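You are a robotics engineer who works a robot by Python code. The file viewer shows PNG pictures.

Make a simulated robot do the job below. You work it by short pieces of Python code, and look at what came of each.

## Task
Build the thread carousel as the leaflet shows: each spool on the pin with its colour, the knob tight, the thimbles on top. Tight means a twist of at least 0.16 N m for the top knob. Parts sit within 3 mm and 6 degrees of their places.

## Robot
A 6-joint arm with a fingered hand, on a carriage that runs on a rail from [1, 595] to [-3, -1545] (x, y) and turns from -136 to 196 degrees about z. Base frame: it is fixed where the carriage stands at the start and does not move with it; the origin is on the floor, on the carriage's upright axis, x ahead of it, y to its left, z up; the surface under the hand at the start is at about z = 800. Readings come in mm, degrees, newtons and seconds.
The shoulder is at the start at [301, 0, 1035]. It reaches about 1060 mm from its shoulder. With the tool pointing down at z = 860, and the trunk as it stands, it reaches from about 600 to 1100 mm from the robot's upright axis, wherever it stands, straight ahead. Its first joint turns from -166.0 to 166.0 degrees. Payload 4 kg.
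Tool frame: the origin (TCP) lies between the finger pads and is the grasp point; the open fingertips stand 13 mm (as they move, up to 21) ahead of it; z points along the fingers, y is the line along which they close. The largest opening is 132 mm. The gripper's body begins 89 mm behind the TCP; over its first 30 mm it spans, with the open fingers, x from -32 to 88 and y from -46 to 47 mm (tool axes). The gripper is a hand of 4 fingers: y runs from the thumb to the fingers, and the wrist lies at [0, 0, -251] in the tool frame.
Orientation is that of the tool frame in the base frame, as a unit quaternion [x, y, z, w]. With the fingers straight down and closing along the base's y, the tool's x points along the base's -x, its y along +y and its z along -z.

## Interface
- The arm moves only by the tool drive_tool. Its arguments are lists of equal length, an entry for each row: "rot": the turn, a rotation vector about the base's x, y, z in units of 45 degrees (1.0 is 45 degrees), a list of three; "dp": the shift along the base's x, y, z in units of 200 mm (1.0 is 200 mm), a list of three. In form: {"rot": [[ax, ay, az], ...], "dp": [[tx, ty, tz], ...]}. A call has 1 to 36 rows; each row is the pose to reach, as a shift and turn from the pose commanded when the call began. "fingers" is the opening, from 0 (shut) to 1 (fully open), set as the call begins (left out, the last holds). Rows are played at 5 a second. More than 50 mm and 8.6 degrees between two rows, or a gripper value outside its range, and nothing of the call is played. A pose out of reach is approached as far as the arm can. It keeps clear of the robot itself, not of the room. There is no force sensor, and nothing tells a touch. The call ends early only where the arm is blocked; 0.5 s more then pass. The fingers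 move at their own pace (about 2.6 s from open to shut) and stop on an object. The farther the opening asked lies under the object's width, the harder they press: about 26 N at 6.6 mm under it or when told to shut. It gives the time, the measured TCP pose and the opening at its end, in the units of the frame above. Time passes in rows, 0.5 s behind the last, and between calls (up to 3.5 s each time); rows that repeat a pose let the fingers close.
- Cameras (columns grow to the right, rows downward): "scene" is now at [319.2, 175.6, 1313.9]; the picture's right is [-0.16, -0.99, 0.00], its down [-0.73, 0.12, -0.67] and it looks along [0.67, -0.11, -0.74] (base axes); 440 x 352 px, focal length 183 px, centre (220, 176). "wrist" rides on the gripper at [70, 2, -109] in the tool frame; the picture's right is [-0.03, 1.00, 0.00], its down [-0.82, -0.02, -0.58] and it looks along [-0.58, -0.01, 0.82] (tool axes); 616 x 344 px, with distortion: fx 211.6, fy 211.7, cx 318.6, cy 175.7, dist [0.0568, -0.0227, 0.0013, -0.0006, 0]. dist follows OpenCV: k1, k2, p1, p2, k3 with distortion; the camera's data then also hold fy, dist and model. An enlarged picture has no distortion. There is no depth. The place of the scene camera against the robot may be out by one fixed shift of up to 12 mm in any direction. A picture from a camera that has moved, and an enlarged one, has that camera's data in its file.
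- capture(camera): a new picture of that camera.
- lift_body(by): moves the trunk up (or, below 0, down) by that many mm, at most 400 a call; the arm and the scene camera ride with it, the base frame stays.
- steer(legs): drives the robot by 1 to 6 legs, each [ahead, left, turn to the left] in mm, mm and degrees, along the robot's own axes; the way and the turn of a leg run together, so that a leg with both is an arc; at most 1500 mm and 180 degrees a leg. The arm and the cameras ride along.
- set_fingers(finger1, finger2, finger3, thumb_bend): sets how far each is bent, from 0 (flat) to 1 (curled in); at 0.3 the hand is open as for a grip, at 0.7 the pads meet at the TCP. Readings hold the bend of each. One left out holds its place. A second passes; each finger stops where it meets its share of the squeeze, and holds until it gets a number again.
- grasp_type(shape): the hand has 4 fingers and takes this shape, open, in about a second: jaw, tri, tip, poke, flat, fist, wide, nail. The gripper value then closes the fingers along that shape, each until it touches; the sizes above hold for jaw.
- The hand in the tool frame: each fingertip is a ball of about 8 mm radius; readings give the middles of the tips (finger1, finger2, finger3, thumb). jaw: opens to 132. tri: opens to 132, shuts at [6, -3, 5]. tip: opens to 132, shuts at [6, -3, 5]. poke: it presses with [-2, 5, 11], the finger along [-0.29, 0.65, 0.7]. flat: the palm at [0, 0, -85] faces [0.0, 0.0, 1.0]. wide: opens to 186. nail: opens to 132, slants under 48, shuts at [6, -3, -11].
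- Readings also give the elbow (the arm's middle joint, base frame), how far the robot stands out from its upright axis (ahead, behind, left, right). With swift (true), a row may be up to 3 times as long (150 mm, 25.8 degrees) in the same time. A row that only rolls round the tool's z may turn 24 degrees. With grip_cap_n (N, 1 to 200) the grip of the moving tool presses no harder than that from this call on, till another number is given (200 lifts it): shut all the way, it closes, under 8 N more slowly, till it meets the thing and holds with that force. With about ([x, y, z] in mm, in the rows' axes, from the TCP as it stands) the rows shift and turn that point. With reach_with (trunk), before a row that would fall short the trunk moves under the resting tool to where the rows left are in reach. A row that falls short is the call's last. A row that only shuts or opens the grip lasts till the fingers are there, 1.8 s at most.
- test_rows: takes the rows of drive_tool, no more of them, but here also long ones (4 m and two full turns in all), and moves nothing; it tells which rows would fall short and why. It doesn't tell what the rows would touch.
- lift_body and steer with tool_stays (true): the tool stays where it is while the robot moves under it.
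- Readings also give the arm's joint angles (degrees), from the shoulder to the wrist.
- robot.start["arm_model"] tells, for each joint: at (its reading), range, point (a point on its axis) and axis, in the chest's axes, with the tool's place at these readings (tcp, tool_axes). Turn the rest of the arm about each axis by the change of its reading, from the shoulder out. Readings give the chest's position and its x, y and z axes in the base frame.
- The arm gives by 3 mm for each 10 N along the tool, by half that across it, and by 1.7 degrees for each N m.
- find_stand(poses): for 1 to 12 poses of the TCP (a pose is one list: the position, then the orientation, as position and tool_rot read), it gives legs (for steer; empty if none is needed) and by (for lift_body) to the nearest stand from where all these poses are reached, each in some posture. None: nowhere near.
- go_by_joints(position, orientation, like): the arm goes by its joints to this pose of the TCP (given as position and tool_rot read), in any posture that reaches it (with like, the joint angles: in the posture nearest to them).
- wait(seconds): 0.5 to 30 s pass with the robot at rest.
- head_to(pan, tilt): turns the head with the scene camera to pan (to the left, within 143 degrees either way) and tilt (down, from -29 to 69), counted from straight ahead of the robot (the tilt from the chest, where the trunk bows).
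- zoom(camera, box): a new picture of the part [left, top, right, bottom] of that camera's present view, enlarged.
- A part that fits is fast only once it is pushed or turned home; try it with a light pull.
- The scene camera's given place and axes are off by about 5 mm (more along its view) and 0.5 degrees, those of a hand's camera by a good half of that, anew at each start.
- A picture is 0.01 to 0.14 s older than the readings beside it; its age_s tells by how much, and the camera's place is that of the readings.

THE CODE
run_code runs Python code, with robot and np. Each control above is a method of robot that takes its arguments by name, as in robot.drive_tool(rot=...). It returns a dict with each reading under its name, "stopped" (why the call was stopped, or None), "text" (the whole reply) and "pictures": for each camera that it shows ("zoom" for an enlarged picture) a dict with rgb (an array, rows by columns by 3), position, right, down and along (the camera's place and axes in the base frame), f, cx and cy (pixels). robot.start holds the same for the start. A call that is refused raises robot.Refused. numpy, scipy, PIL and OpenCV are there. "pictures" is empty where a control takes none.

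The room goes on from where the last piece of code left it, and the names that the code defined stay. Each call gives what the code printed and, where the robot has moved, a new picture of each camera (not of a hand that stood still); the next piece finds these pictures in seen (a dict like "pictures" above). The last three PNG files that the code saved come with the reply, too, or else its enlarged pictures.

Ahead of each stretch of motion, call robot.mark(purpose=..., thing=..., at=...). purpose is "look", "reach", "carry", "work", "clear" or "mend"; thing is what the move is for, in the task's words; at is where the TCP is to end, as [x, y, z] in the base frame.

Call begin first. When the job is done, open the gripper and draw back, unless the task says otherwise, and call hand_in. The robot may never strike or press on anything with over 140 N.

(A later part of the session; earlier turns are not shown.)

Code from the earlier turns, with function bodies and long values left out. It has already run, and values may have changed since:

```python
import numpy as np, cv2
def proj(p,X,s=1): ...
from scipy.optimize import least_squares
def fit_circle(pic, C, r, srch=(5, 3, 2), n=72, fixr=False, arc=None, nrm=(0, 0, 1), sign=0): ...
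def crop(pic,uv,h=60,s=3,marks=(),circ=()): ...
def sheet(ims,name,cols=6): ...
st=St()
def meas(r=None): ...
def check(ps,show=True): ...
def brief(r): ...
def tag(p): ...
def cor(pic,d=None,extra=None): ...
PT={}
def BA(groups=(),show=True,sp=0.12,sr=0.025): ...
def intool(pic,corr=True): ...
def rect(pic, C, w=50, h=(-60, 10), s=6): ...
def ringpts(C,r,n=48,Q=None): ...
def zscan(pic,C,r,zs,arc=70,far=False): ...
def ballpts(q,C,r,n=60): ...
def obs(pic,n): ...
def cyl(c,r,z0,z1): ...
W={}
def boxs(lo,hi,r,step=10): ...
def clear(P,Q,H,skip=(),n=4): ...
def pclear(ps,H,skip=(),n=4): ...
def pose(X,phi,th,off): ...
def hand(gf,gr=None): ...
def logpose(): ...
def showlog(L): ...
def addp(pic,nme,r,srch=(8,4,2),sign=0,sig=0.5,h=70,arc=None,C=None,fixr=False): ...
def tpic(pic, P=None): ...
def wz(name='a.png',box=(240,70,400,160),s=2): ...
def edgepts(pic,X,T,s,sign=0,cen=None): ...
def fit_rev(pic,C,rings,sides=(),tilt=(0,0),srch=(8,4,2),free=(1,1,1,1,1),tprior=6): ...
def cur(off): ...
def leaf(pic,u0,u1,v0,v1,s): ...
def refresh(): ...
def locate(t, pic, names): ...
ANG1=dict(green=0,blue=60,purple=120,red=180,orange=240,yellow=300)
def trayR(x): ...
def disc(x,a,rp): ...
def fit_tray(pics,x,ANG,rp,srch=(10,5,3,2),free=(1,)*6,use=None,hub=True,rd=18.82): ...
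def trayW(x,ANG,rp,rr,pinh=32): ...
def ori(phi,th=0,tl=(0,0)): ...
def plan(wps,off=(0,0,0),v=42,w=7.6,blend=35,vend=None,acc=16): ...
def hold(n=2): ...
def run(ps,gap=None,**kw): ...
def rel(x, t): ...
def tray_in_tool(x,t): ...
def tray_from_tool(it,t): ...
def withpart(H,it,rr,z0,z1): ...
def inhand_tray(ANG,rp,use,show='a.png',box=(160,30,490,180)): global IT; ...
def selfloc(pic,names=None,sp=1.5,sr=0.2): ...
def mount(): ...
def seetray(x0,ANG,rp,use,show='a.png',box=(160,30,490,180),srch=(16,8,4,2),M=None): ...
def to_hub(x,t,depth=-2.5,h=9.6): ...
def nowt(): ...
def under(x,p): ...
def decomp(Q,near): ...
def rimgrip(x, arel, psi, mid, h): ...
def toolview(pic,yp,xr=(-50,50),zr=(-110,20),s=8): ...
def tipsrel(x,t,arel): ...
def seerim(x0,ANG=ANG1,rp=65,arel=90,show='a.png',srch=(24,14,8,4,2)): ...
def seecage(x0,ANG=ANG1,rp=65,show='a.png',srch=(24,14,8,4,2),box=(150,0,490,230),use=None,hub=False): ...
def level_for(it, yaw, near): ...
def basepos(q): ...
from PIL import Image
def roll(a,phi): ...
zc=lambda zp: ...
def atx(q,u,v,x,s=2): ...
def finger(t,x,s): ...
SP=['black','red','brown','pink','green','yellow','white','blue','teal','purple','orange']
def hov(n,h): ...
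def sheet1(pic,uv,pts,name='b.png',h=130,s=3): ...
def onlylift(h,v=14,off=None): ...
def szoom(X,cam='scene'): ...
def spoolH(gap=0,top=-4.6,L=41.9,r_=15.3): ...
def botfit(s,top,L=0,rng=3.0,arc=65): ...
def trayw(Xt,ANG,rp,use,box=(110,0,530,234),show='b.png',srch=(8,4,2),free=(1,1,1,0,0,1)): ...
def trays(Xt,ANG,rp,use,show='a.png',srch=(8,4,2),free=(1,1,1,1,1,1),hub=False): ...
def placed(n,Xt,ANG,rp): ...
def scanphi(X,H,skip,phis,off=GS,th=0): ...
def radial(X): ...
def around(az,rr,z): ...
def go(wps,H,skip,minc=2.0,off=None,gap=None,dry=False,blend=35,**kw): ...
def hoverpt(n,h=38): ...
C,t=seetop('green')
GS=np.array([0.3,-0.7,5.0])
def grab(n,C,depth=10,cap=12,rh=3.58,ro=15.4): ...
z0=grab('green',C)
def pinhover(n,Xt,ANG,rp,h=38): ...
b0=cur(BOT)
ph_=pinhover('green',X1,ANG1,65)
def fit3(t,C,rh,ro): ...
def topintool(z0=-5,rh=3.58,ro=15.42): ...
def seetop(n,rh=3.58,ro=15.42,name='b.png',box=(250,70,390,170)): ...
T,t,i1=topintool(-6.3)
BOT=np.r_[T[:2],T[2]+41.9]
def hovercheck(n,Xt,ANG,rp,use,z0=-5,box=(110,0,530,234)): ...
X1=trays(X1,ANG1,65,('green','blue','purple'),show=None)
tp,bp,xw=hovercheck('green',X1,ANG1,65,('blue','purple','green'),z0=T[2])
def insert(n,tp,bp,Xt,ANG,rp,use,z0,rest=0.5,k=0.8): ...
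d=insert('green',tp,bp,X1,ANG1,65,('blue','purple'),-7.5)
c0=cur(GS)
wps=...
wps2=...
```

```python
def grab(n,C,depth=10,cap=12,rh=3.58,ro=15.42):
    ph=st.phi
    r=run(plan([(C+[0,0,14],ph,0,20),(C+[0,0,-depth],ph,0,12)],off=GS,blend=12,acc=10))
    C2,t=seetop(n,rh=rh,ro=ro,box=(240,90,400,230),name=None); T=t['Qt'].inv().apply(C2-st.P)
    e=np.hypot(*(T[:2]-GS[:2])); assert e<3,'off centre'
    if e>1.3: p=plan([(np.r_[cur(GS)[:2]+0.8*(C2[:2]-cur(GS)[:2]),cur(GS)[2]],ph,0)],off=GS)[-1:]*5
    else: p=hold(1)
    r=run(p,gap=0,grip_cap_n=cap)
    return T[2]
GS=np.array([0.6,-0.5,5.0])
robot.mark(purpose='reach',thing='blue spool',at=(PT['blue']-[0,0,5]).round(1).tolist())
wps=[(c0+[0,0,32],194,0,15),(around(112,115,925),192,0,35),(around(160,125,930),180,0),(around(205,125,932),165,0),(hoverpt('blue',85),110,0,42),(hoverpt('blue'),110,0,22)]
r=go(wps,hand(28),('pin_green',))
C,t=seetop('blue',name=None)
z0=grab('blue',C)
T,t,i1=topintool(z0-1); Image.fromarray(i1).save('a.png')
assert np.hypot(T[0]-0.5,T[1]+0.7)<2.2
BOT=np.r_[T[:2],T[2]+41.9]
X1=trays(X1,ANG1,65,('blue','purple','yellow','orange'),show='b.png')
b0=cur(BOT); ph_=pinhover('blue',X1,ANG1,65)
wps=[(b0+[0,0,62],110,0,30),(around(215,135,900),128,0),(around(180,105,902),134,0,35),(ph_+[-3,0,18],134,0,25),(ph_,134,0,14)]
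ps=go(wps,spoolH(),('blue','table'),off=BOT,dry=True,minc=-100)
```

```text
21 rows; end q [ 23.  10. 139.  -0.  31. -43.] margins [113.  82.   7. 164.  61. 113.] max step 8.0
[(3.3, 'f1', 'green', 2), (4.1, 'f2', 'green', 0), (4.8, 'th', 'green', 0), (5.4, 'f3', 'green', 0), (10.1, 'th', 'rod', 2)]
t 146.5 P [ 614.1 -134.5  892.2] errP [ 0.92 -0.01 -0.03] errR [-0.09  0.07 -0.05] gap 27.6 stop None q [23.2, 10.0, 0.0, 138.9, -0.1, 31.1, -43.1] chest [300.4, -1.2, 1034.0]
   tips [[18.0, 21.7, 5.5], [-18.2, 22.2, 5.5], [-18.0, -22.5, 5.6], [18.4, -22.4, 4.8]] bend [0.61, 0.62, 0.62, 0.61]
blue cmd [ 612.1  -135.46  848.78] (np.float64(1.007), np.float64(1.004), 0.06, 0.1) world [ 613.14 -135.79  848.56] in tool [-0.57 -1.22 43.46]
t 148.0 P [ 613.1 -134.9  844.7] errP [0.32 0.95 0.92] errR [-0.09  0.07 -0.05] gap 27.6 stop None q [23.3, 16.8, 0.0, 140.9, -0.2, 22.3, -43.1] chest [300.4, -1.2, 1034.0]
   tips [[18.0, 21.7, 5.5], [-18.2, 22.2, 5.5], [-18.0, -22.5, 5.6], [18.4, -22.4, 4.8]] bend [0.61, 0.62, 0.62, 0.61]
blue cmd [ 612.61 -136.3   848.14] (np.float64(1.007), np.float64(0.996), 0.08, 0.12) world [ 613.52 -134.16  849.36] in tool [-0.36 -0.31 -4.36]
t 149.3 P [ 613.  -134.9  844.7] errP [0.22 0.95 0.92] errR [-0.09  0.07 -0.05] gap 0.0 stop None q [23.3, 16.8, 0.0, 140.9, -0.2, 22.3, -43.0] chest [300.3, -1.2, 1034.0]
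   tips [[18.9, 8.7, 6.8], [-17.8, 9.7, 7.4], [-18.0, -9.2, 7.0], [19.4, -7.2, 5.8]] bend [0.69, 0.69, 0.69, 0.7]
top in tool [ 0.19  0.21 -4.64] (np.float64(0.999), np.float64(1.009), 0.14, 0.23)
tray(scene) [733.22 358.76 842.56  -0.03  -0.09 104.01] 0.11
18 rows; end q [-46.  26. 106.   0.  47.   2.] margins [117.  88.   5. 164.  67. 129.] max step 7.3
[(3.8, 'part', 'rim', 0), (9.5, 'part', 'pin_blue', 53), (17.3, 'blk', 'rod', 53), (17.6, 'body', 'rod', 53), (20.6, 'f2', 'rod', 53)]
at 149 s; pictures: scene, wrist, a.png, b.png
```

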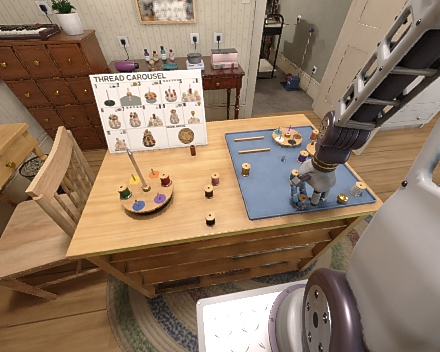

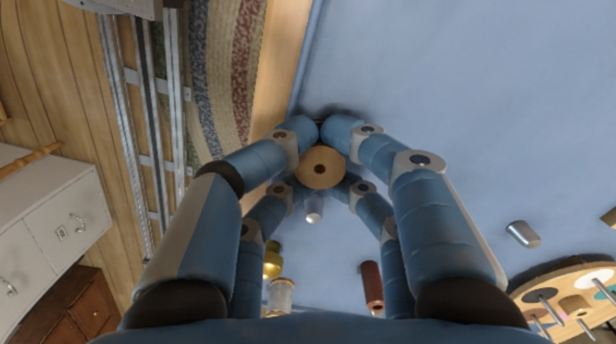

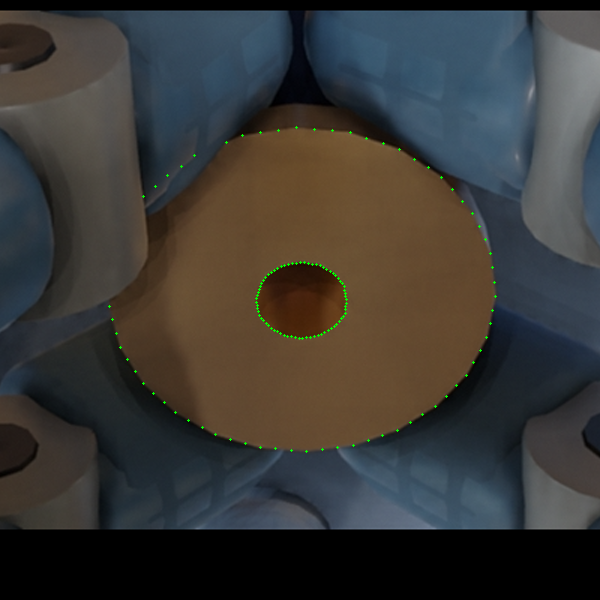

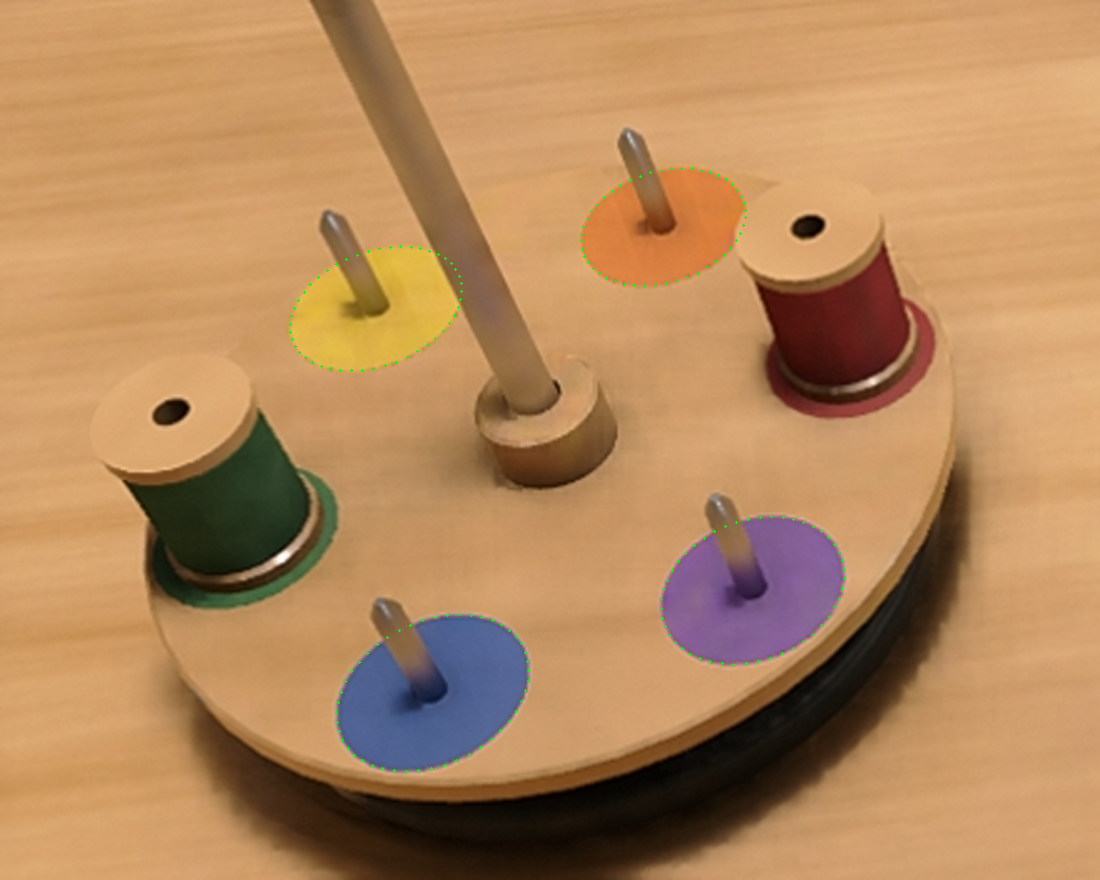

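```python
robot.mark(purpose='carry',thing='blue spool',at=(disc(X1,ANG1['blue'],65)+[0,0,37]).round(1).tolist())
r=run(hold(2)+onlylift(20,v=10))
T,t,i1=topintool(-5); Image.fromarray(i1).save('a.png')
```

```text
t 150.6 P [ 614.2 -134.2  866.4] errP [1.42 1.65 2.62] errR [-0.09  0.07 -0.05] gap 0.0 stop None q [23.2, 13.9, 0.0, 140.2, -0.1, 25.9, -43.0] chest [300.3, -1.2, 1034.0]
   tips [[17.4, 5.0, 7.2], [-18.3, 4.2, 4.6], [-18.2, -6.4, 6.5], [20.3, -2.8, 3.7]] bend [0.71, 0.72, 0.71, 0.7]
top in tool [ 0.47 -0.29 -5.57] (np.float64(0.987), np.float64(0.997), 0.18, 0.65)
at 151 s; pictures: scene, wrist, a.png
```

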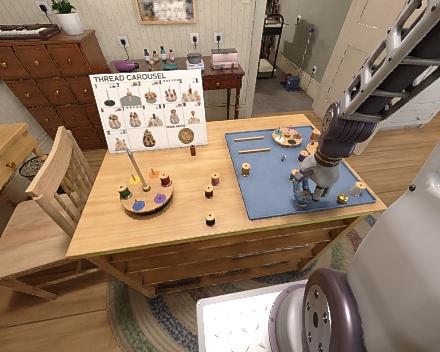

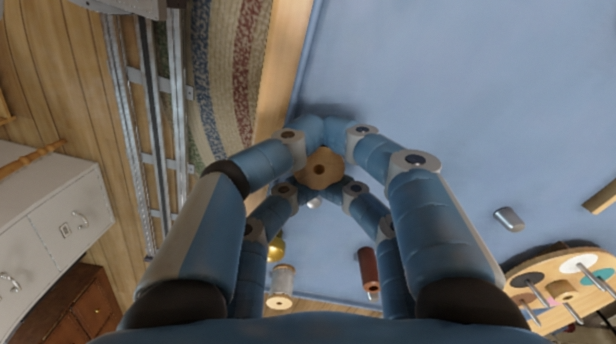

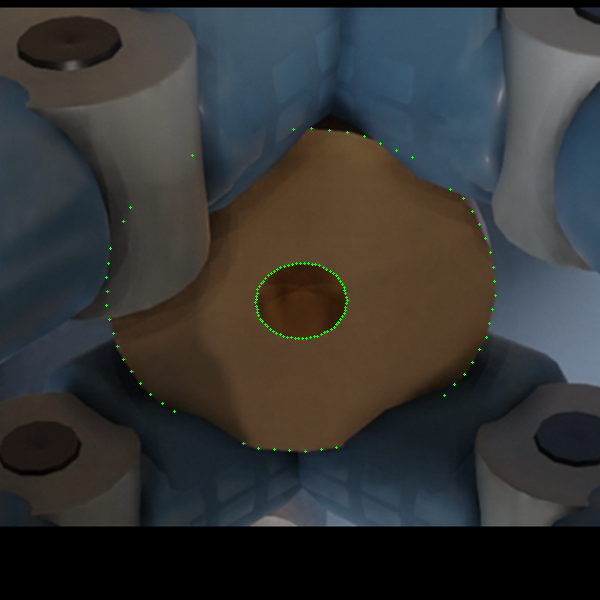

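```python
BOT=np.r_[T[:2],T[2]+41.9]
b0=cur(BOT)
wps=[(b0+[4,10,45],111,0,30),([640,60,895],120,0),(around(205,118,900),130,0),(ph_+[-8,-5,18],134,0,28),(ph_,134,0,14)]
r=go(wps,spoolH(),('blue','table'),off=BOT)
tp,bp,xw=hovercheck('blue',X1,ANG1,65,('blue','yellow','purple'),z0=T[2])
```

```text
17 rows; end q [-46.  27. 106.   0.  47.   2.] margins [118.  89.   7. 164.  67. 129.] max step 6.9
[(8.7, 'part', 'pin_blue', 50), (16.4, 'blk', 'rod', 50), (17.3, 'body', 'rod', 50), (18.4, 'part', 'rim', 0), (20.2, 'f2', 'rod', 50)]
t 154.5 P [671.  374.8 917.1] errP [ 0.64 -0.8   0.32] errR [ 0.21 -0.09 -0.26] gap 0.0 stop None q [-45.4, 26.5, 0.0, 106.5, 0.1, 46.9, 1.6] chest [300.4, -1.2, 1034.0]
   tips [[17.4, 5.0, 7.2], [-17.5, 2.9, 3.8], [-18.2, -6.4, 6.5], [19.4, -1.9, 3.2]] bend [0.71, 0.72, 0.71, 0.7]
top in tool [ 0.66 -0.11 -6.2 ] (np.float64(0.997), np.float64(0.993), 0.24, 0.48)
tray(cmd) [733.43 359.16 840.29  -0.03  -0.09 105.37] 0.71 world [733.47 359.57 842.07]
top-pin [-0.71  0.42 82.8 ] bottom-pin (scene) [-2.51 -0.03 40.9 ] 14.9 top by reading [ 0.14  0.01 80.85]
at 154 s; pictures: scene, wrist, b.png, a.png
```

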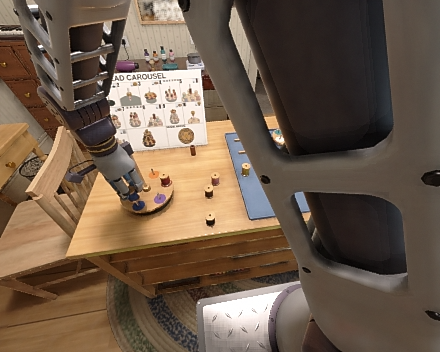

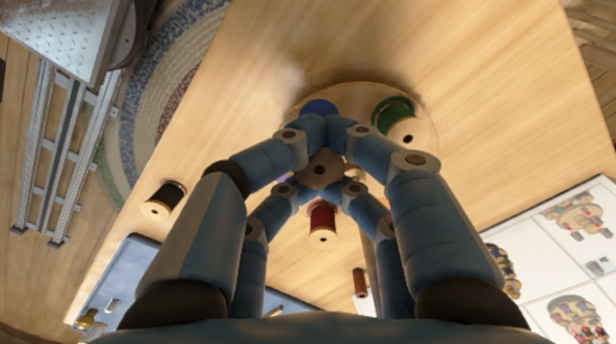

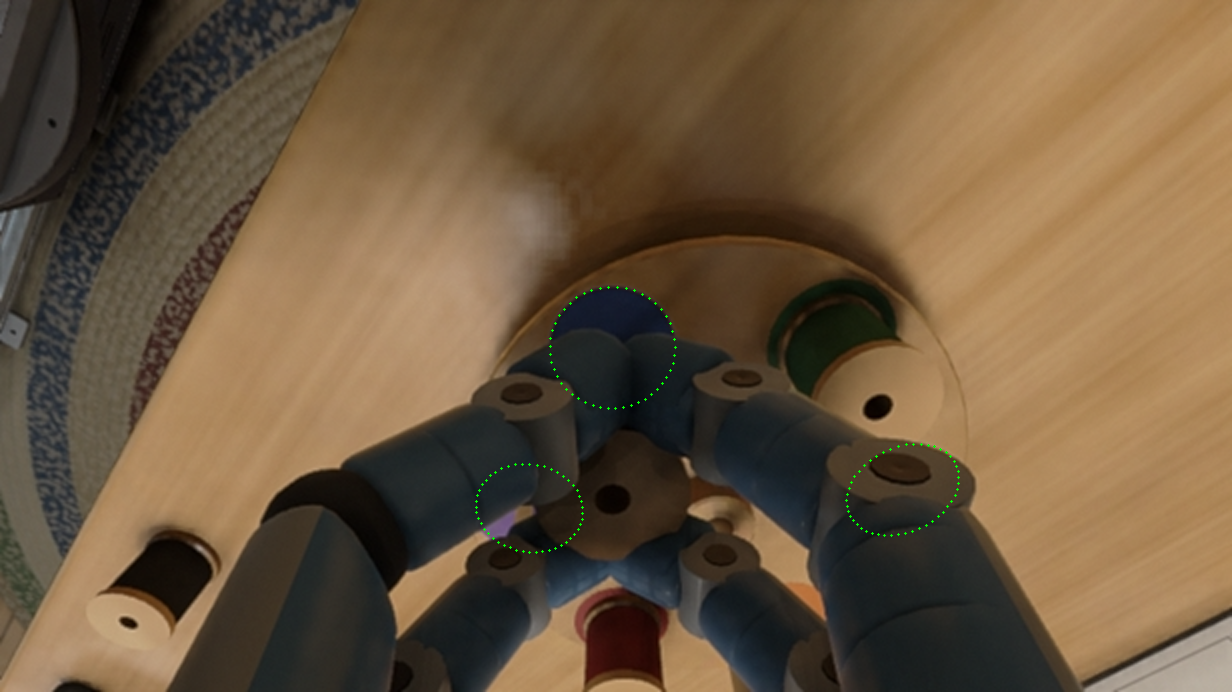

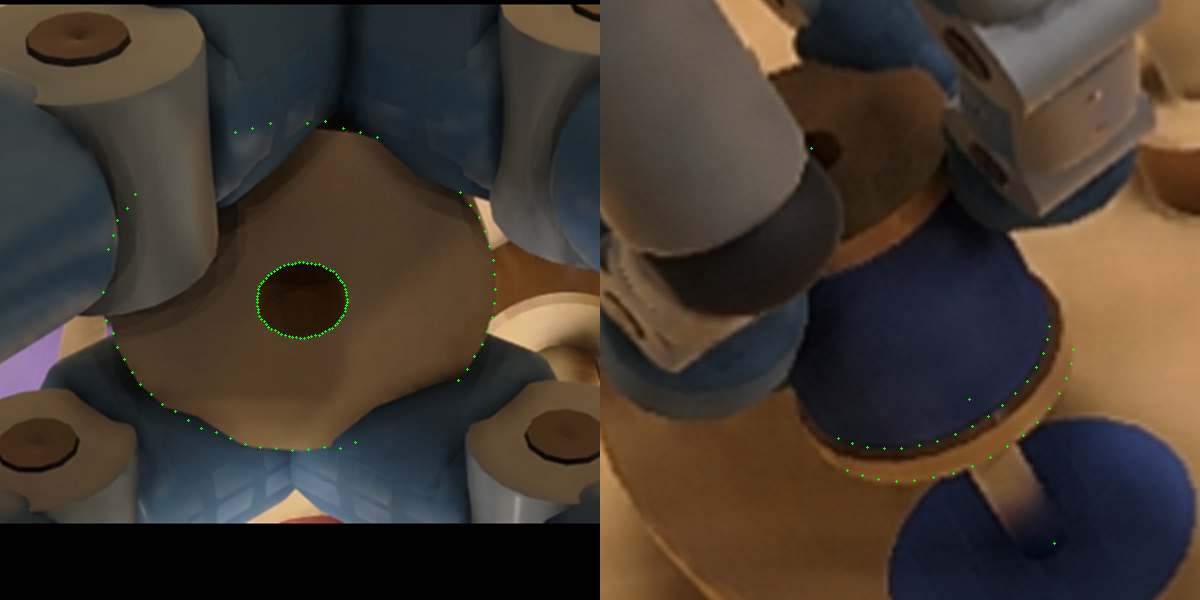

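```python
def visible(X,cam,H,skip=(),infl=2.0):
    X=np.atleast_2d(X); ok=np.ones(len(X),bool); D=cam-X; L=np.linalg.norm(D,axis=1); D=D/L[:,None]
    for k,sp in H.items():
        if k in('cam','body','blk') and np.linalg.norm(cam-st.P)<200: continue
        c=st.Q.apply(sp[:,:3])+st.P; v=c[None]-X[:,None]; s=np.clip((v*D[:,None]).sum(2),0,L[:,None])
        ok&=(np.linalg.norm(v-s[...,None]*D[:,None],axis=2)>sp[:,3]+infl).all(1)
    S=X[:,None]+np.arange(3,200,1.5)[None,:,None]*D[:,None]
    for k,cs in W.items():
        if k in skip or not(k in SP or k.startswith(('pin_','rod','sleeve','tray'))): continue
        for c in cs:
            ok&=~((np.hypot(S[...,0]-c[0],S[...,1]-c[1])<c[2]+infl*0.6)&(S[...,2]>c[3])&(S[...,2]<c[4]+(0.5 if c[2]<50 else -0.5))).any(1)
    return ok
def fitdiscs(t,x,ANG,rp,H,skip,srch=(8,4,2),free=(1,1,1,0,0,1),prior=(3,3,0.8,1,1,1.5),rr=None):
    x=np.array(x,float); x0=x.copy(); free=np.array(free,bool); a=np.linspace(0,2*np.pi,72,endpoint=False)
    E0=np.stack([np.cos(a),np.sin(a),0*a],1); T0=np.stack([-np.sin(a),np.cos(a),0*a],1)
    def model(x):
        Q=trayR(x); return np.vstack([disc(x,an,rp)+18.82*Q.apply(E0) for an in ANG.values()]),np.vstack([Q.apply(T0)]*len(ANG))
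    vis=visible(model(x)[0]+[0,0,0.3],t['position'],H,skip)
    for s in srch:
        X,T=model(x); pts,N,ok=edgepts(t,X[vis],T[vis],s)
        def res(y):
            xx=x.copy(); xx[free]=y
            return np.r_[((proj(t,model(xx)[0][vis])-pts)*N).sum(1)[ok],((xx-x0)/np.array(prior))[free]*0.8]
        so=least_squares(res,x[free],loss='cauchy',f_scale=0.6 if s<5 else 2); x[free]=so.x
    return x,round(float(np.median(np.abs(so.fun))),2),pts[ok]
def drawpts(pic,pts,name,k=2):
    im=cv2.resize(pic['rgb'],None,fx=k,fy=k,interpolation=cv2.INTER_CUBIC)
    for p in pts: cv2.circle(im,(int(round(k*(p[0]+.5)-.5)),int(round(k*(p[1]+.5)-.5))),1,(0,255,0),-1)
    Image.fromarray(im).save(name)
def trayw(Xt,ANG,rp,H,skip,box=(150,0,490,190),show='b.png'):
    zp=wz(None,box); t=tpic(zp)
    d=-1.5*radial(st.P)+[0,0,-0.3]
    x,e,pts=fitdiscs(t,np.r_[Xt[:3]+d,Xt[3:]],ANG,rp,H,skip,srch=(12,6,3,2))
    print('tray(cmd)',x.round(2),e,len(pts),'tracking',(Xt[:3]-x[:3]).round(2))
    if show: drawpts(zp,pts,show)
    return x,t
def trays2(Xt,ANG,rp,H,skip,show=None):
    s=szoom(Xt[:3]); q=cor(s); x,e,pts=fitdiscs(q,Xt,ANG,rp,H,skip,srch=(5,3,2),free=(1,1,0,0,0,1),prior=(1,1,1,1,1,4))
    print('tray(scene)',x.round(2),e,len(pts))
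    if show: drawpts(s,pts,show,2.5)
    return x
def hovercheck(n,Xt,ANG,rp,z0=-5,box=(150,0,490,190)):
    T,t,i1=topintool(z0); H=spoolH(-8,T[2]); H['part']=np.r_[H['part'],[[0,0,z,15.3] for z in T[2]+np.arange(14,30,3)]]
    xw,tt=trayw(Xt,ANG,rp,H,(n,),box)
    topc=st.P+t['Qt'].apply(T); pinc=disc(xw,ANG[n],rp); pinw=disc(Xt,ANG[n],rp)
    topw=topc-pinc+pinw
    s=szoom(topw-[0,0,30]); q=cor(s); B,sc,pts=botfit(s,topw)
    print('top-pin',(topc-pinc).round(2),'bottom-pin (scene)',(B-pinw).round(2),round(sc,1),'top by reading',(meas()[0]+t['Qt'].apply(T)-pinw).round(2))
    sheet([i1,crop(s,proj(q,topw-[0,0,30])[0],75,4,[pts,proj(q,[pinw+[0,0,32],pinw,topw])])],'a.png')
    return topc-pinc,B-pinw,xw
X1=trays2(X1,ANG1,65,spoolH(-8),('blue',),'c.png')
tp,bp,xw=hovercheck('blue',X1,ANG1,65,z0=-5.6)
```

```text
tray(scene) [733.33 358.75 842.56  -0.03  -0.09 104.02] 0.1 244
top in tool [ 0.34 -0.11 -5.71] (np.float64(0.998), np.float64(0.999), 0.24, 0.69)
tray(cmd) [732.74 358.13 842.27  -0.03  -0.09 104.1 ] 0.12 66 tracking [0.59 0.63 0.3 ]
top-pin [-0.18 -0.18 80.34] bottom-pin (scene) [-1.23 -0.33 38.44] 15.0 top by reading [-0.15 -1.69 80.36]
at 154 s; pictures: c.png, b.png, a.png
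```

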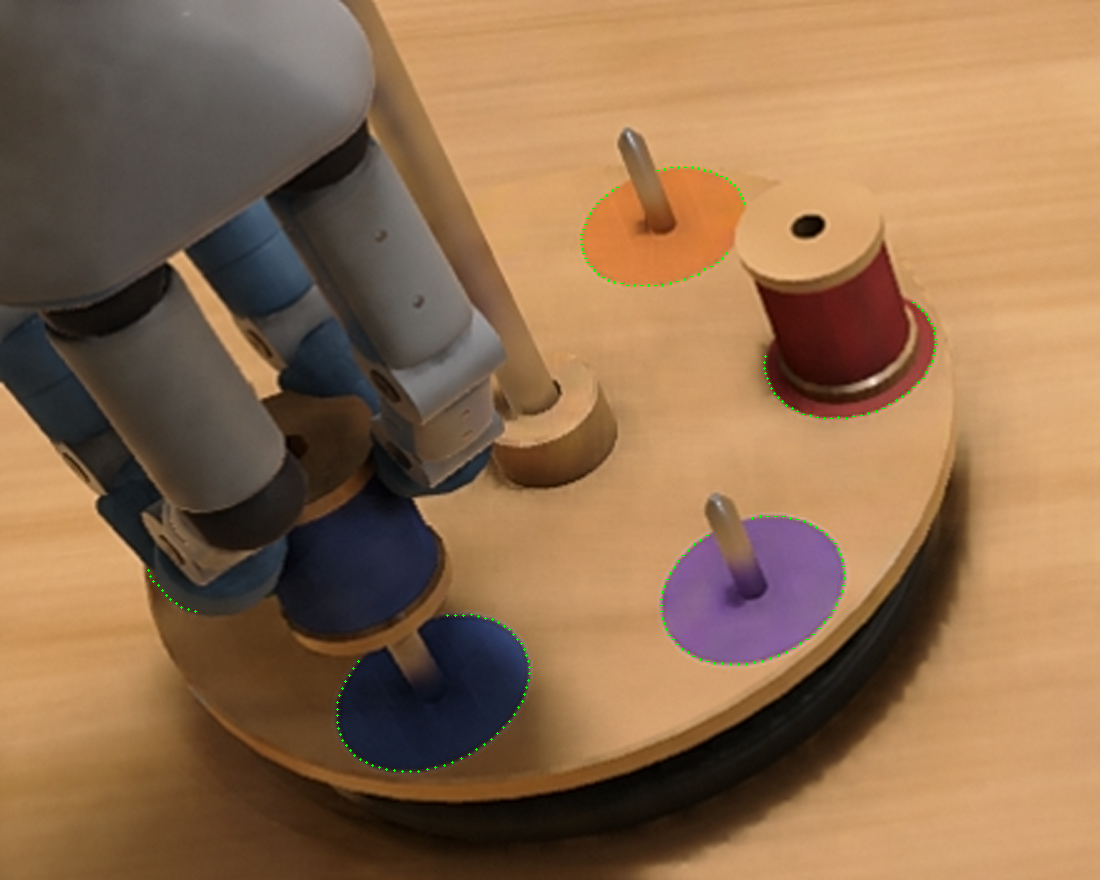

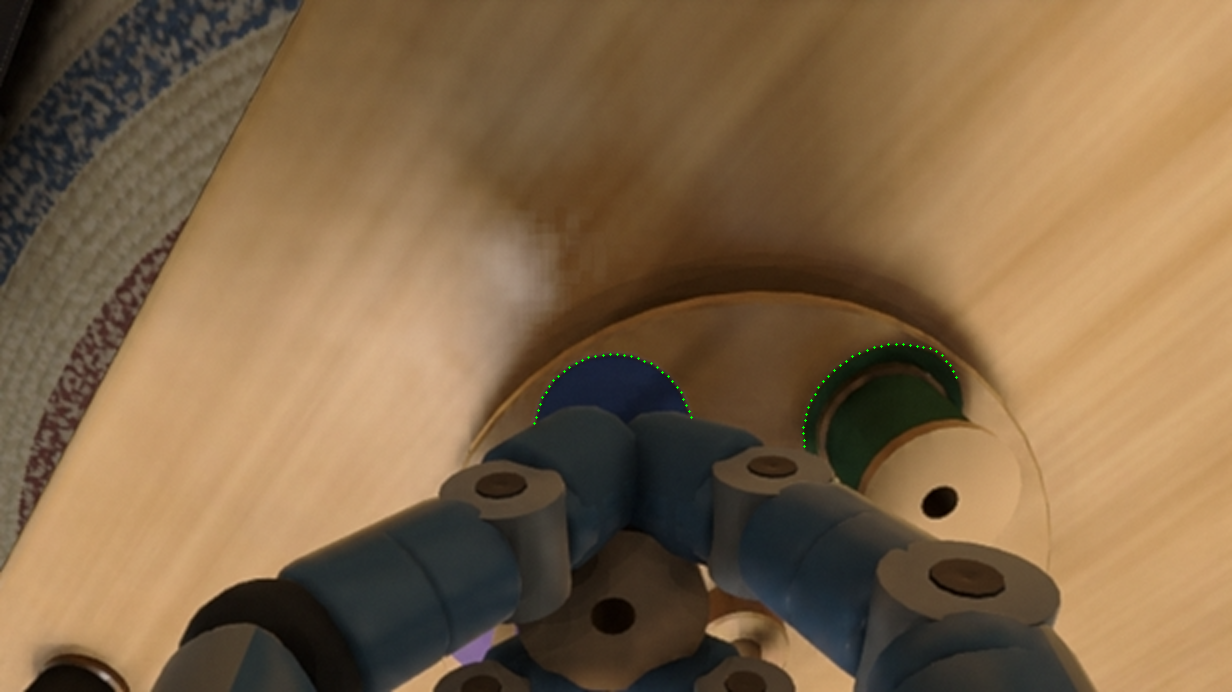

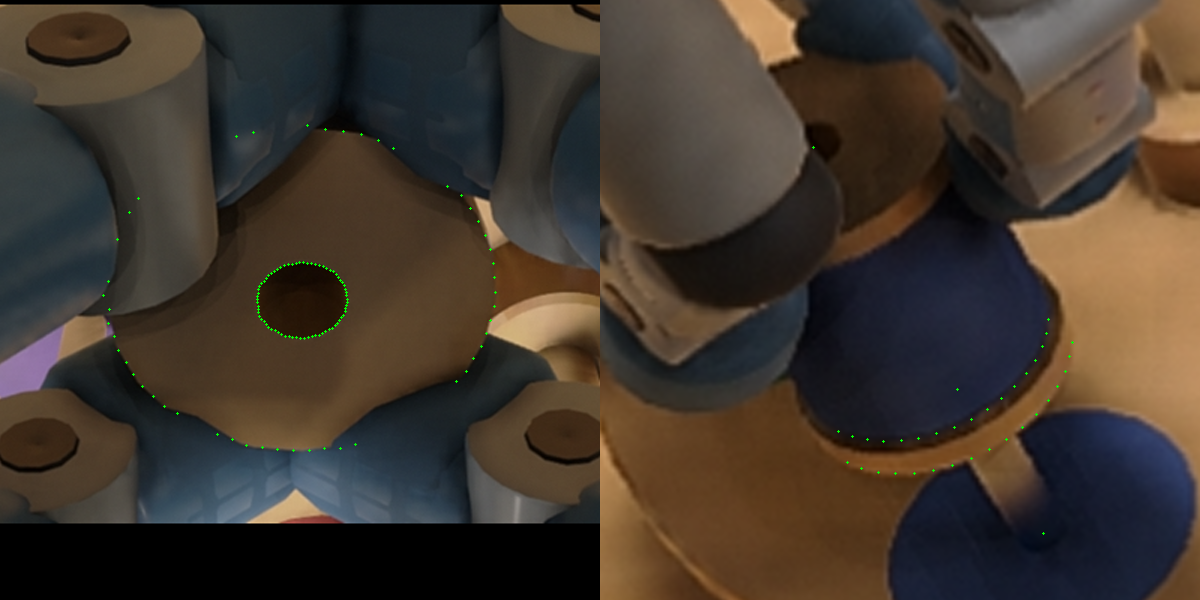

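```python
def insert(n,tp,bp,Xt,ANG,rp,z0,rest=0.5,k=0.85):
    b0=cur(BOT); e=np.r_[k*(bp[:2]*0.8+tp[:2]*0.2),0]; h=bp[2]
    assert np.hypot(*e[:2])<3.2
    ps=plan([(b0-e-[0,0,h-34],st.phi,st.th,4,st.tl),(b0-e-[0,0,h-25],st.phi,st.th,5,st.tl),(b0-e-[0,0,h-rest],st.phi,st.th,10,st.tl)],off=BOT,blend=1.5,acc=5,vend=1)
    r=run(ps); assert not r['stopped']
    T,t,i1=topintool(z0)
    d=st.P+t['Qt'].apply(T)-disc(Xt,ANG[n],rp)+1.3*radial(st.P); print('top-pin',d.round(2))
    assert d[2]<44.5 and np.hypot(*d[:2])<3.5
    return d
def release(n,Xt,ANG,rp,gap=28):
    robot.mark(purpose='clear',thing=n+' spool',at=(st.P+[0,0,40]).round(1).tolist())
    r=run(hold(1),gap=gap); assert r['finger_gap']>gap-3
    placed(n,Xt,ANG,rp)
def down(n,C,depth=10):
    ph=st.phi
    r=run(plan([(C+[0,0,14],ph,0,20),(C+[0,0,-depth],ph,0,12)],off=GS,blend=12,acc=10))
    C2,t=seetop(n,box=(240,90,400,230),name=None); T=t['Qt'].inv().apply(C2-st.P)
    e=np.hypot(*(T[:2]-GS[:2])); assert e<3,'off centre'
    p=plan([(np.r_[cur(GS)[:2]+0.8*(C2[:2]-cur(GS)[:2]),cur(GS)[2]],ph,0)],off=GS)[-1:] if e>1.3 else hold(1)
    r=run(p*6,gap=0,grip_cap_n=12)
    T,t,i1=topintool(T[2]-0.7); assert np.hypot(T[0]-0.5,T[1]+0.5)<2.3
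    assert max(abs(f[1]) for f in r['fingertips'])<10
    return T
d=insert('blue',tp,bp,X1,ANG1,65,-5.7); release('blue',X1,ANG1,65)
robot.mark(purpose='reach',thing='purple spool',at=(PT['purple']-[0,0,5]).round(1).tolist())
c0=cur(GS)
r=go([(c0+[0,0,32],134,0,15),(around(185,110,925),132,0,35),(around(235,140,932),128,0),(hoverpt('purple',85),112,0,42),(hoverpt('purple'),112,0,22)],hand(28),('pin_blue',))
C,t=seetop('purple',name=None)
T=down('purple',C); BOT=np.r_[T[:2],T[2]+41.9]
X1=trays2(X1,ANG1,65,hand(0),(),'c.png')
robot.mark(purpose='carry',thing='purple spool',at=(disc(X1,ANG1['purple'],65)+[0,0,37]).round(1).tolist())
b0=cur(BOT); ph_=pinhover('purple',X1,ANG1,65); f=X1[5]+120-90
r=go([(b0+[0,0,70],112,0,30),(around(245,135,900),f-3,0),(ph_+[-5,-8,20],f,0,28),(ph_,f,0,14)],spoolH(),('purple','table'),off=BOT)
tp,bp,xw=hovercheck('purple',X1,ANG1,65,z0=T[2])
```

```text
t 156.2 P [671.6 377.5 880.9] errP [0.38 1.64 2.06] errR [ 0.21 -0.09 -0.26] gap 0.0 stop None q [-45.4, 29.8, 0.0, 108.1, 0.1, 42.0, 1.6] chest [300.3, -1.2, 1034.0]
   tips [[17.4, 5.0, 7.2], [-17.5, 2.9, 3.8], [-18.2, -6.4, 6.5], [19.4, -1.9, 3.2]] bend [0.71, 0.72, 0.71, 0.7]
top in tool [ 0.44 -0.22 -5.85] (np.float64(0.998), np.float64(0.999), 0.23, 0.57)
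top-pin [ 0.84  0.29 42.24]
t 157.4 P [671.7 377.4 880.8] errP [0.48 1.54 1.96] errR [ 0.21 -0.09 -0.26] gap 28.7 stop None q [-45.4, 29.8, 0.0, 108.1, 0.1, 42.0, 1.5] chest [300.3, -1.2, 1034.0]
   tips [[17.5, 22.2, 5.4], [-17.3, 21.8, 4.0], [-18.6, -22.8, 5.1], [17.0, -22.0, 4.7]] bend [0.61, 0.61, 0.61, 0.61]
21 rows; end q [ 24.  33. 100.   0.  47. -46.] margins [118.  85.  22. 164.  64. 126.] max step 5.7
[(3.7, 'f1', 'blue', 0), (4.1, 'th', 'blue', 0), (4.8, 'f2', 'blue', 0), (5.2, 'f3', 'blue', 0), (11.1, 'f1', 'green', 0)]
t 162.0 P [ 816.9 -234.8  891.8] errP [ 1.87 -0.13 -0.48] errR [ 0.03 -0.16 -0.24] gap 28.7 stop None q [24.5, 32.7, 0.0, 100.1, 0.2, 47.1, -46.5] chest [300.3, -1.2, 1034.0]
   tips [[17.5, 22.2, 5.4], [-17.3, 21.8, 4.0], [-18.6, -22.8, 5.1], [17.0, -22.0, 4.7]] bend [0.61, 0.61, 0.61, 0.61]
purple cmd [ 813.59 -235.95  849.4 ] (np.float64(1.002), np.float64(1.0), 0.06, 0.16) world [ 813.81 -235.03  849.19] in tool [-0.69 -1.94 42.87]
t 163.5 P [ 816.3 -236.   845.6] errP [2.02 0.32 1.2 ] errR [ 0.06 -0.32 -0.24] gap 28.7 stop None q [24.6, 36.7, 0.0, 101.6, 0.2, 41.6, -46.6] chest [300.4, -1.2, 1034.0]
   tips [[17.5, 22.2, 5.4], [-17.3, 21.8, 4.0], [-18.6, -22.8, 5.1], [17.0, -22.0, 4.7]] bend [0.61, 0.61, 0.61, 0.61]
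purple cmd [ 813.56 -236.41  848.35] (np.float64(1.011), np.float64(0.999), 0.08, 0.16) world [ 815.45 -235.47  849.1 ] in tool [ 0.18 -0.69 -3.96]
t 165.8 P [ 816.3 -236.   845.6] errP [2.02 0.32 1.2 ] errR [ 0.06 -0.32 -0.24] gap 0.1 stop None q [24.6, 36.7, 0.0, 101.6, 0.2, 41.6, -46.6] chest [300.4, -1.2, 1034.0]
   tips [[18.1, 5.4, 4.6], [-18.0, 1.2, 4.1], [-17.6, -5.4, 6.6], [22.0, 0.3, 2.3]] bend [0.71, 0.73, 0.71, 0.7]
top in tool [ 1.28 -0.99 -5.7 ] (np.float64(1.001), np.float64(0.986), 0.33, 0.44)
tray(scene) [733.05 358.83 842.56  -0.03  -0.09 104.69] 0.11 301
19 rows; end q [-39.  23. 112.   0.  45.  -6.] margins [125.  83.  24. 164.  66. 125.] max step 5.4
[(8.1, 'part', 'pin_purple', 56), (13.2, 'body', 'rod', 56), (16.1, 'f1', 'rod', 56), (18.2, 'f2', 'rod', 56), (25.1, 'f2', 'hub3plate', 0)]
t 170.0 P [688.4 313.6 918.2] errP [0.96 1.52 1.49] errR [-0.11  0.04 -0.34] gap 0.1 stop None q [-39.0, 23.5, 0.0, 111.8, -0.1, 44.7, -5.2] chest [300.3, -1.2, 1034.0]
   tips [[17.7, 6.7, 6.1], [-17.7, 0.9, 4.3], [-17.7, -7.0, 5.8], [22.3, 1.9, 2.2]] bend [0.7, 0.73, 0.7, 0.71]
top in tool [ 1.62 -0.13 -5.88] (np.float64(1.024), np.float64(0.99), 0.42, 0.54)
tray(cmd) [730.81 357.14 842.69  -0.03  -0.09 104.76] 0.13 171 tracking [ 2.24  1.68 -0.13]
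top-pin [ 1.56  1.79 79.95] bottom-pin (scene) [-1.14  1.19 38.05] 14.1 top by reading [ 0.33  1.57 81.57]
at 170 s; pictures: scene, wrist, c.png, b.png, a.png
```

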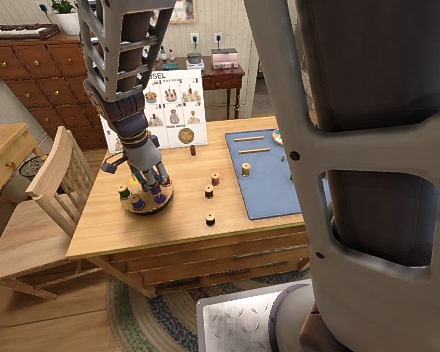

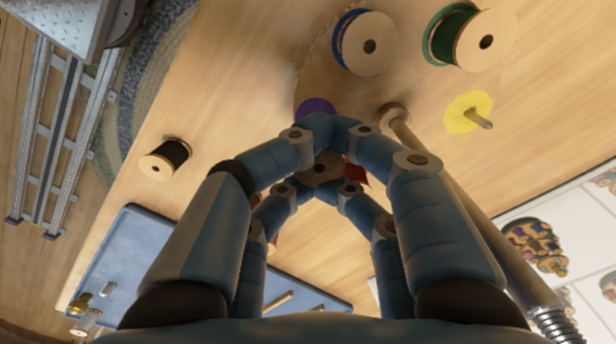

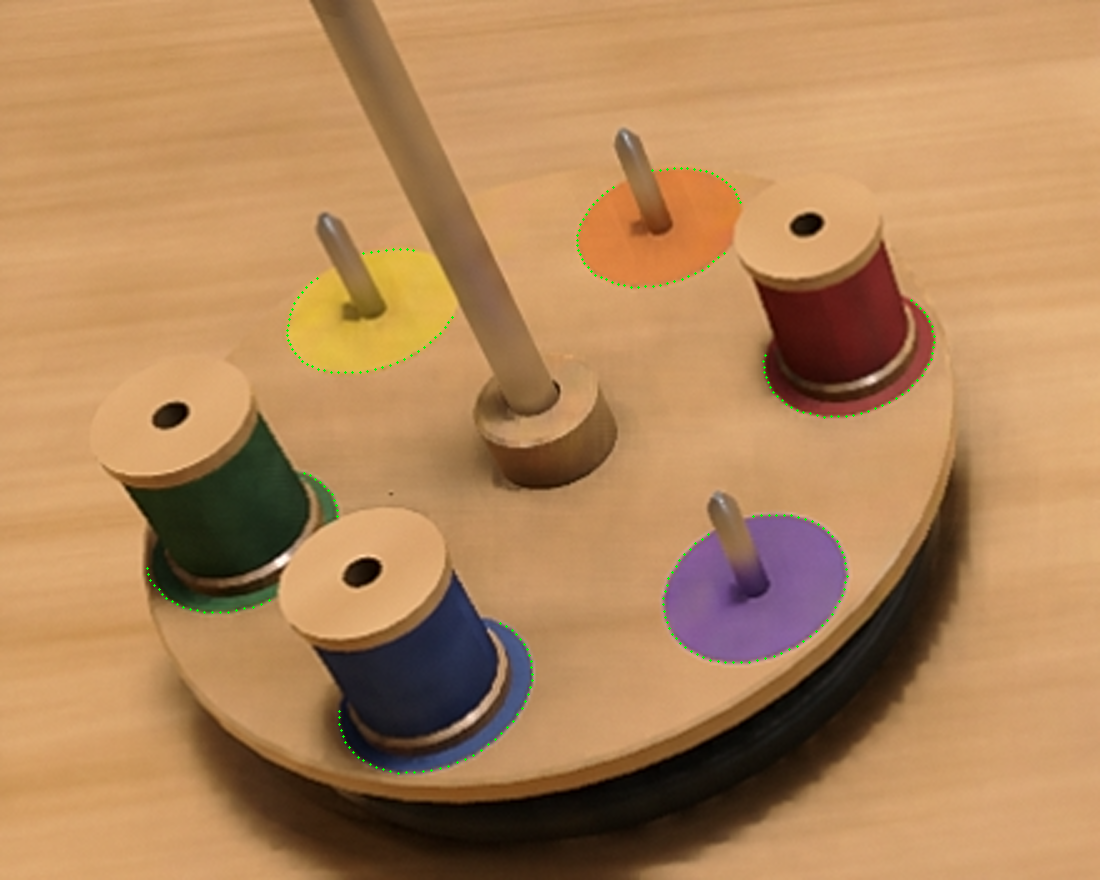

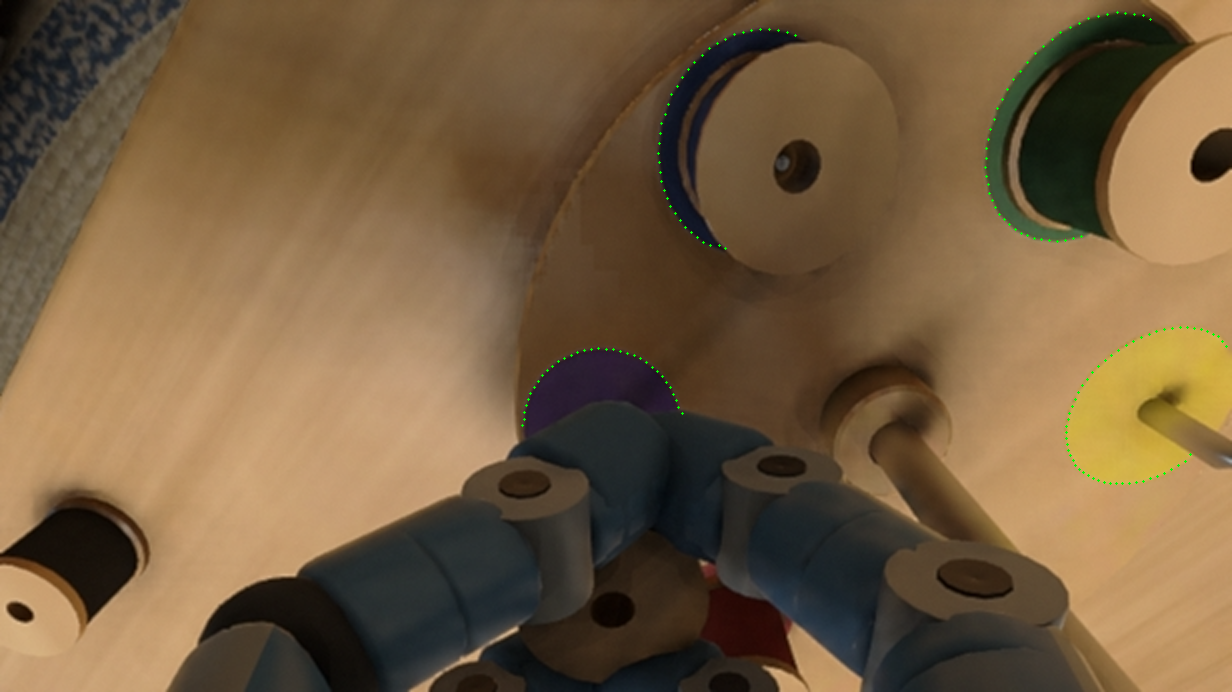

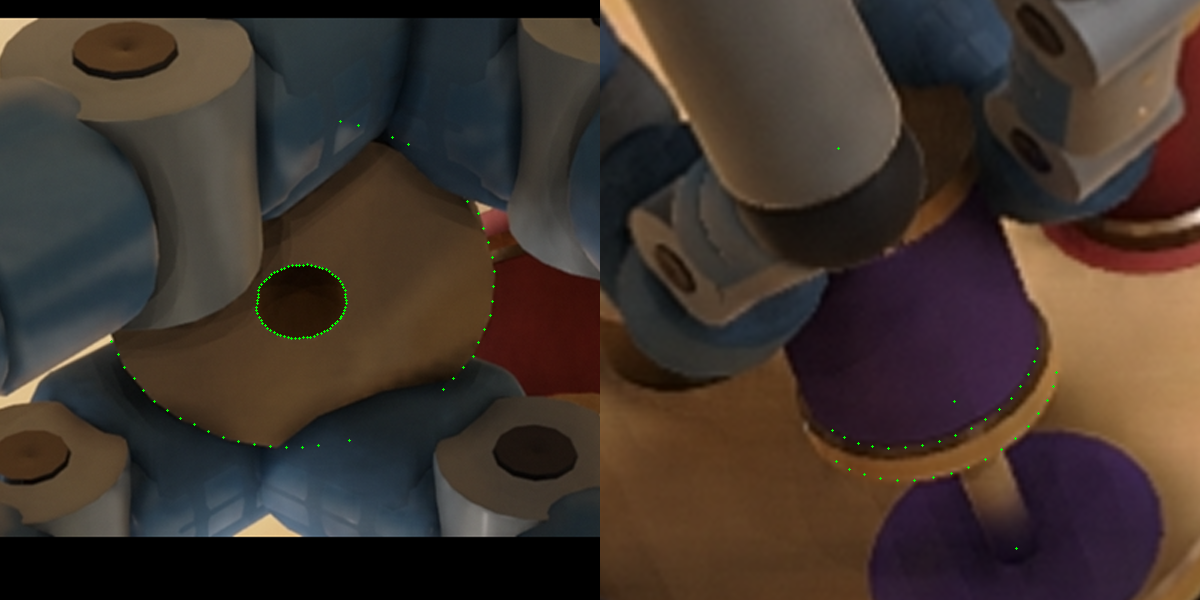

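```python
d=insert('purple',tp,bp,X1,ANG1,65,-5.5,rest=0.3); release('purple',X1,ANG1,65)
z=wz('c.png',box=(220,70,420,230),s=1)
robot.mark(purpose='reach',thing='orange spool',at=(PT['orange']-[0,0,5]).round(1).tolist())
c0=cur(GS)
r=go([(c0+[0,0,32],st.phi,0,15),(around(235,115,928),st.phi,0,35),(hoverpt('orange',85),85,0,42),(hoverpt('orange'),85,0,22)],hand(28),('pin_purple',))
C,t=seetop('orange')
X1=trays2(X1,ANG1,65,hand(0),(),'a.png')
```

```text
t 171.9 P [688.5 311.3 878.9] errP [ 0.55  0.33 -0.06] errR [ 0.    0.   -0.34] gap 0.1 stop None q [-38.8, 26.7, 0.0, 113.8, -0.1, 39.4, -5.5] chest [300.3, -1.2, 1034.0]
   tips [[17.7, 6.7, 6.1], [-17.7, -0.1, 3.2], [-17.7, -7.0, 5.8], [22.3, 1.9, 2.2]] bend [0.7, 0.73, 0.7, 0.71]
top in tool [ 0.38 -0.56 -3.91] (np.float64(1.014), np.float64(1.016), 0.3, 0.68)
top-pin [ 1.45 -1.45 40.36]
t 173.2 P [688.4 311.  878.6] errP [ 0.45  0.03 -0.36] errR [ 0.    0.   -0.34] gap 28.4 stop None q [-38.8, 26.7, 0.0, 113.8, 0.0, 39.4, -5.5] chest [300.3, -1.2, 1034.0]
   tips [[18.3, 22.3, 5.1], [-18.0, 22.9, 4.6], [-17.6, -22.9, 4.8], [17.3, -21.7, 4.7]] bend [0.61, 0.61, 0.61, 0.61]
22 rows; end q [ 29.  55.  57.   0.  68. -24.] margins [125.  63.  27. 164.  43. 145.] max step 9.6
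[(2.4, 'f1', 'purple', 0), (3.6, 'th', 'purple', 0), (5.4, 'f2', 'purple', 0), (6.5, 'f3', 'purple', 0), (9.4, 'f1', 'rod', 0)]
t 178.0 P [ 944.2 -353.8  892.2] errP [ 1.07  0.57 -0.05] errR [0.25 0.07 0.22] gap 28.1 stop None q [28.9, 55.0, 0.0, 56.7, 0.2, 68.6, -24.1] chest [300.4, -1.2, 1034.0]
   tips [[18.3, 22.3, 5.1], [-17.7, 22.6, 6.0], [-17.6, -22.9, 4.8], [17.3, -21.7, 4.7]] bend [0.61, 0.62, 0.61, 0.61]
orange cmd [ 942.94 -355.55  848.64] (np.float64(1.002), np.float64(0.997), 0.05, 0.19) world [ 942.76 -354.3   849.51] in tool [-1.39  0.02 43.61]
tray(scene) [732.38 358.9  842.56  -0.03  -0.09 106.5 ] 0.14 283
at 178 s; pictures: scene, wrist, c.png, b.png, a.png
```

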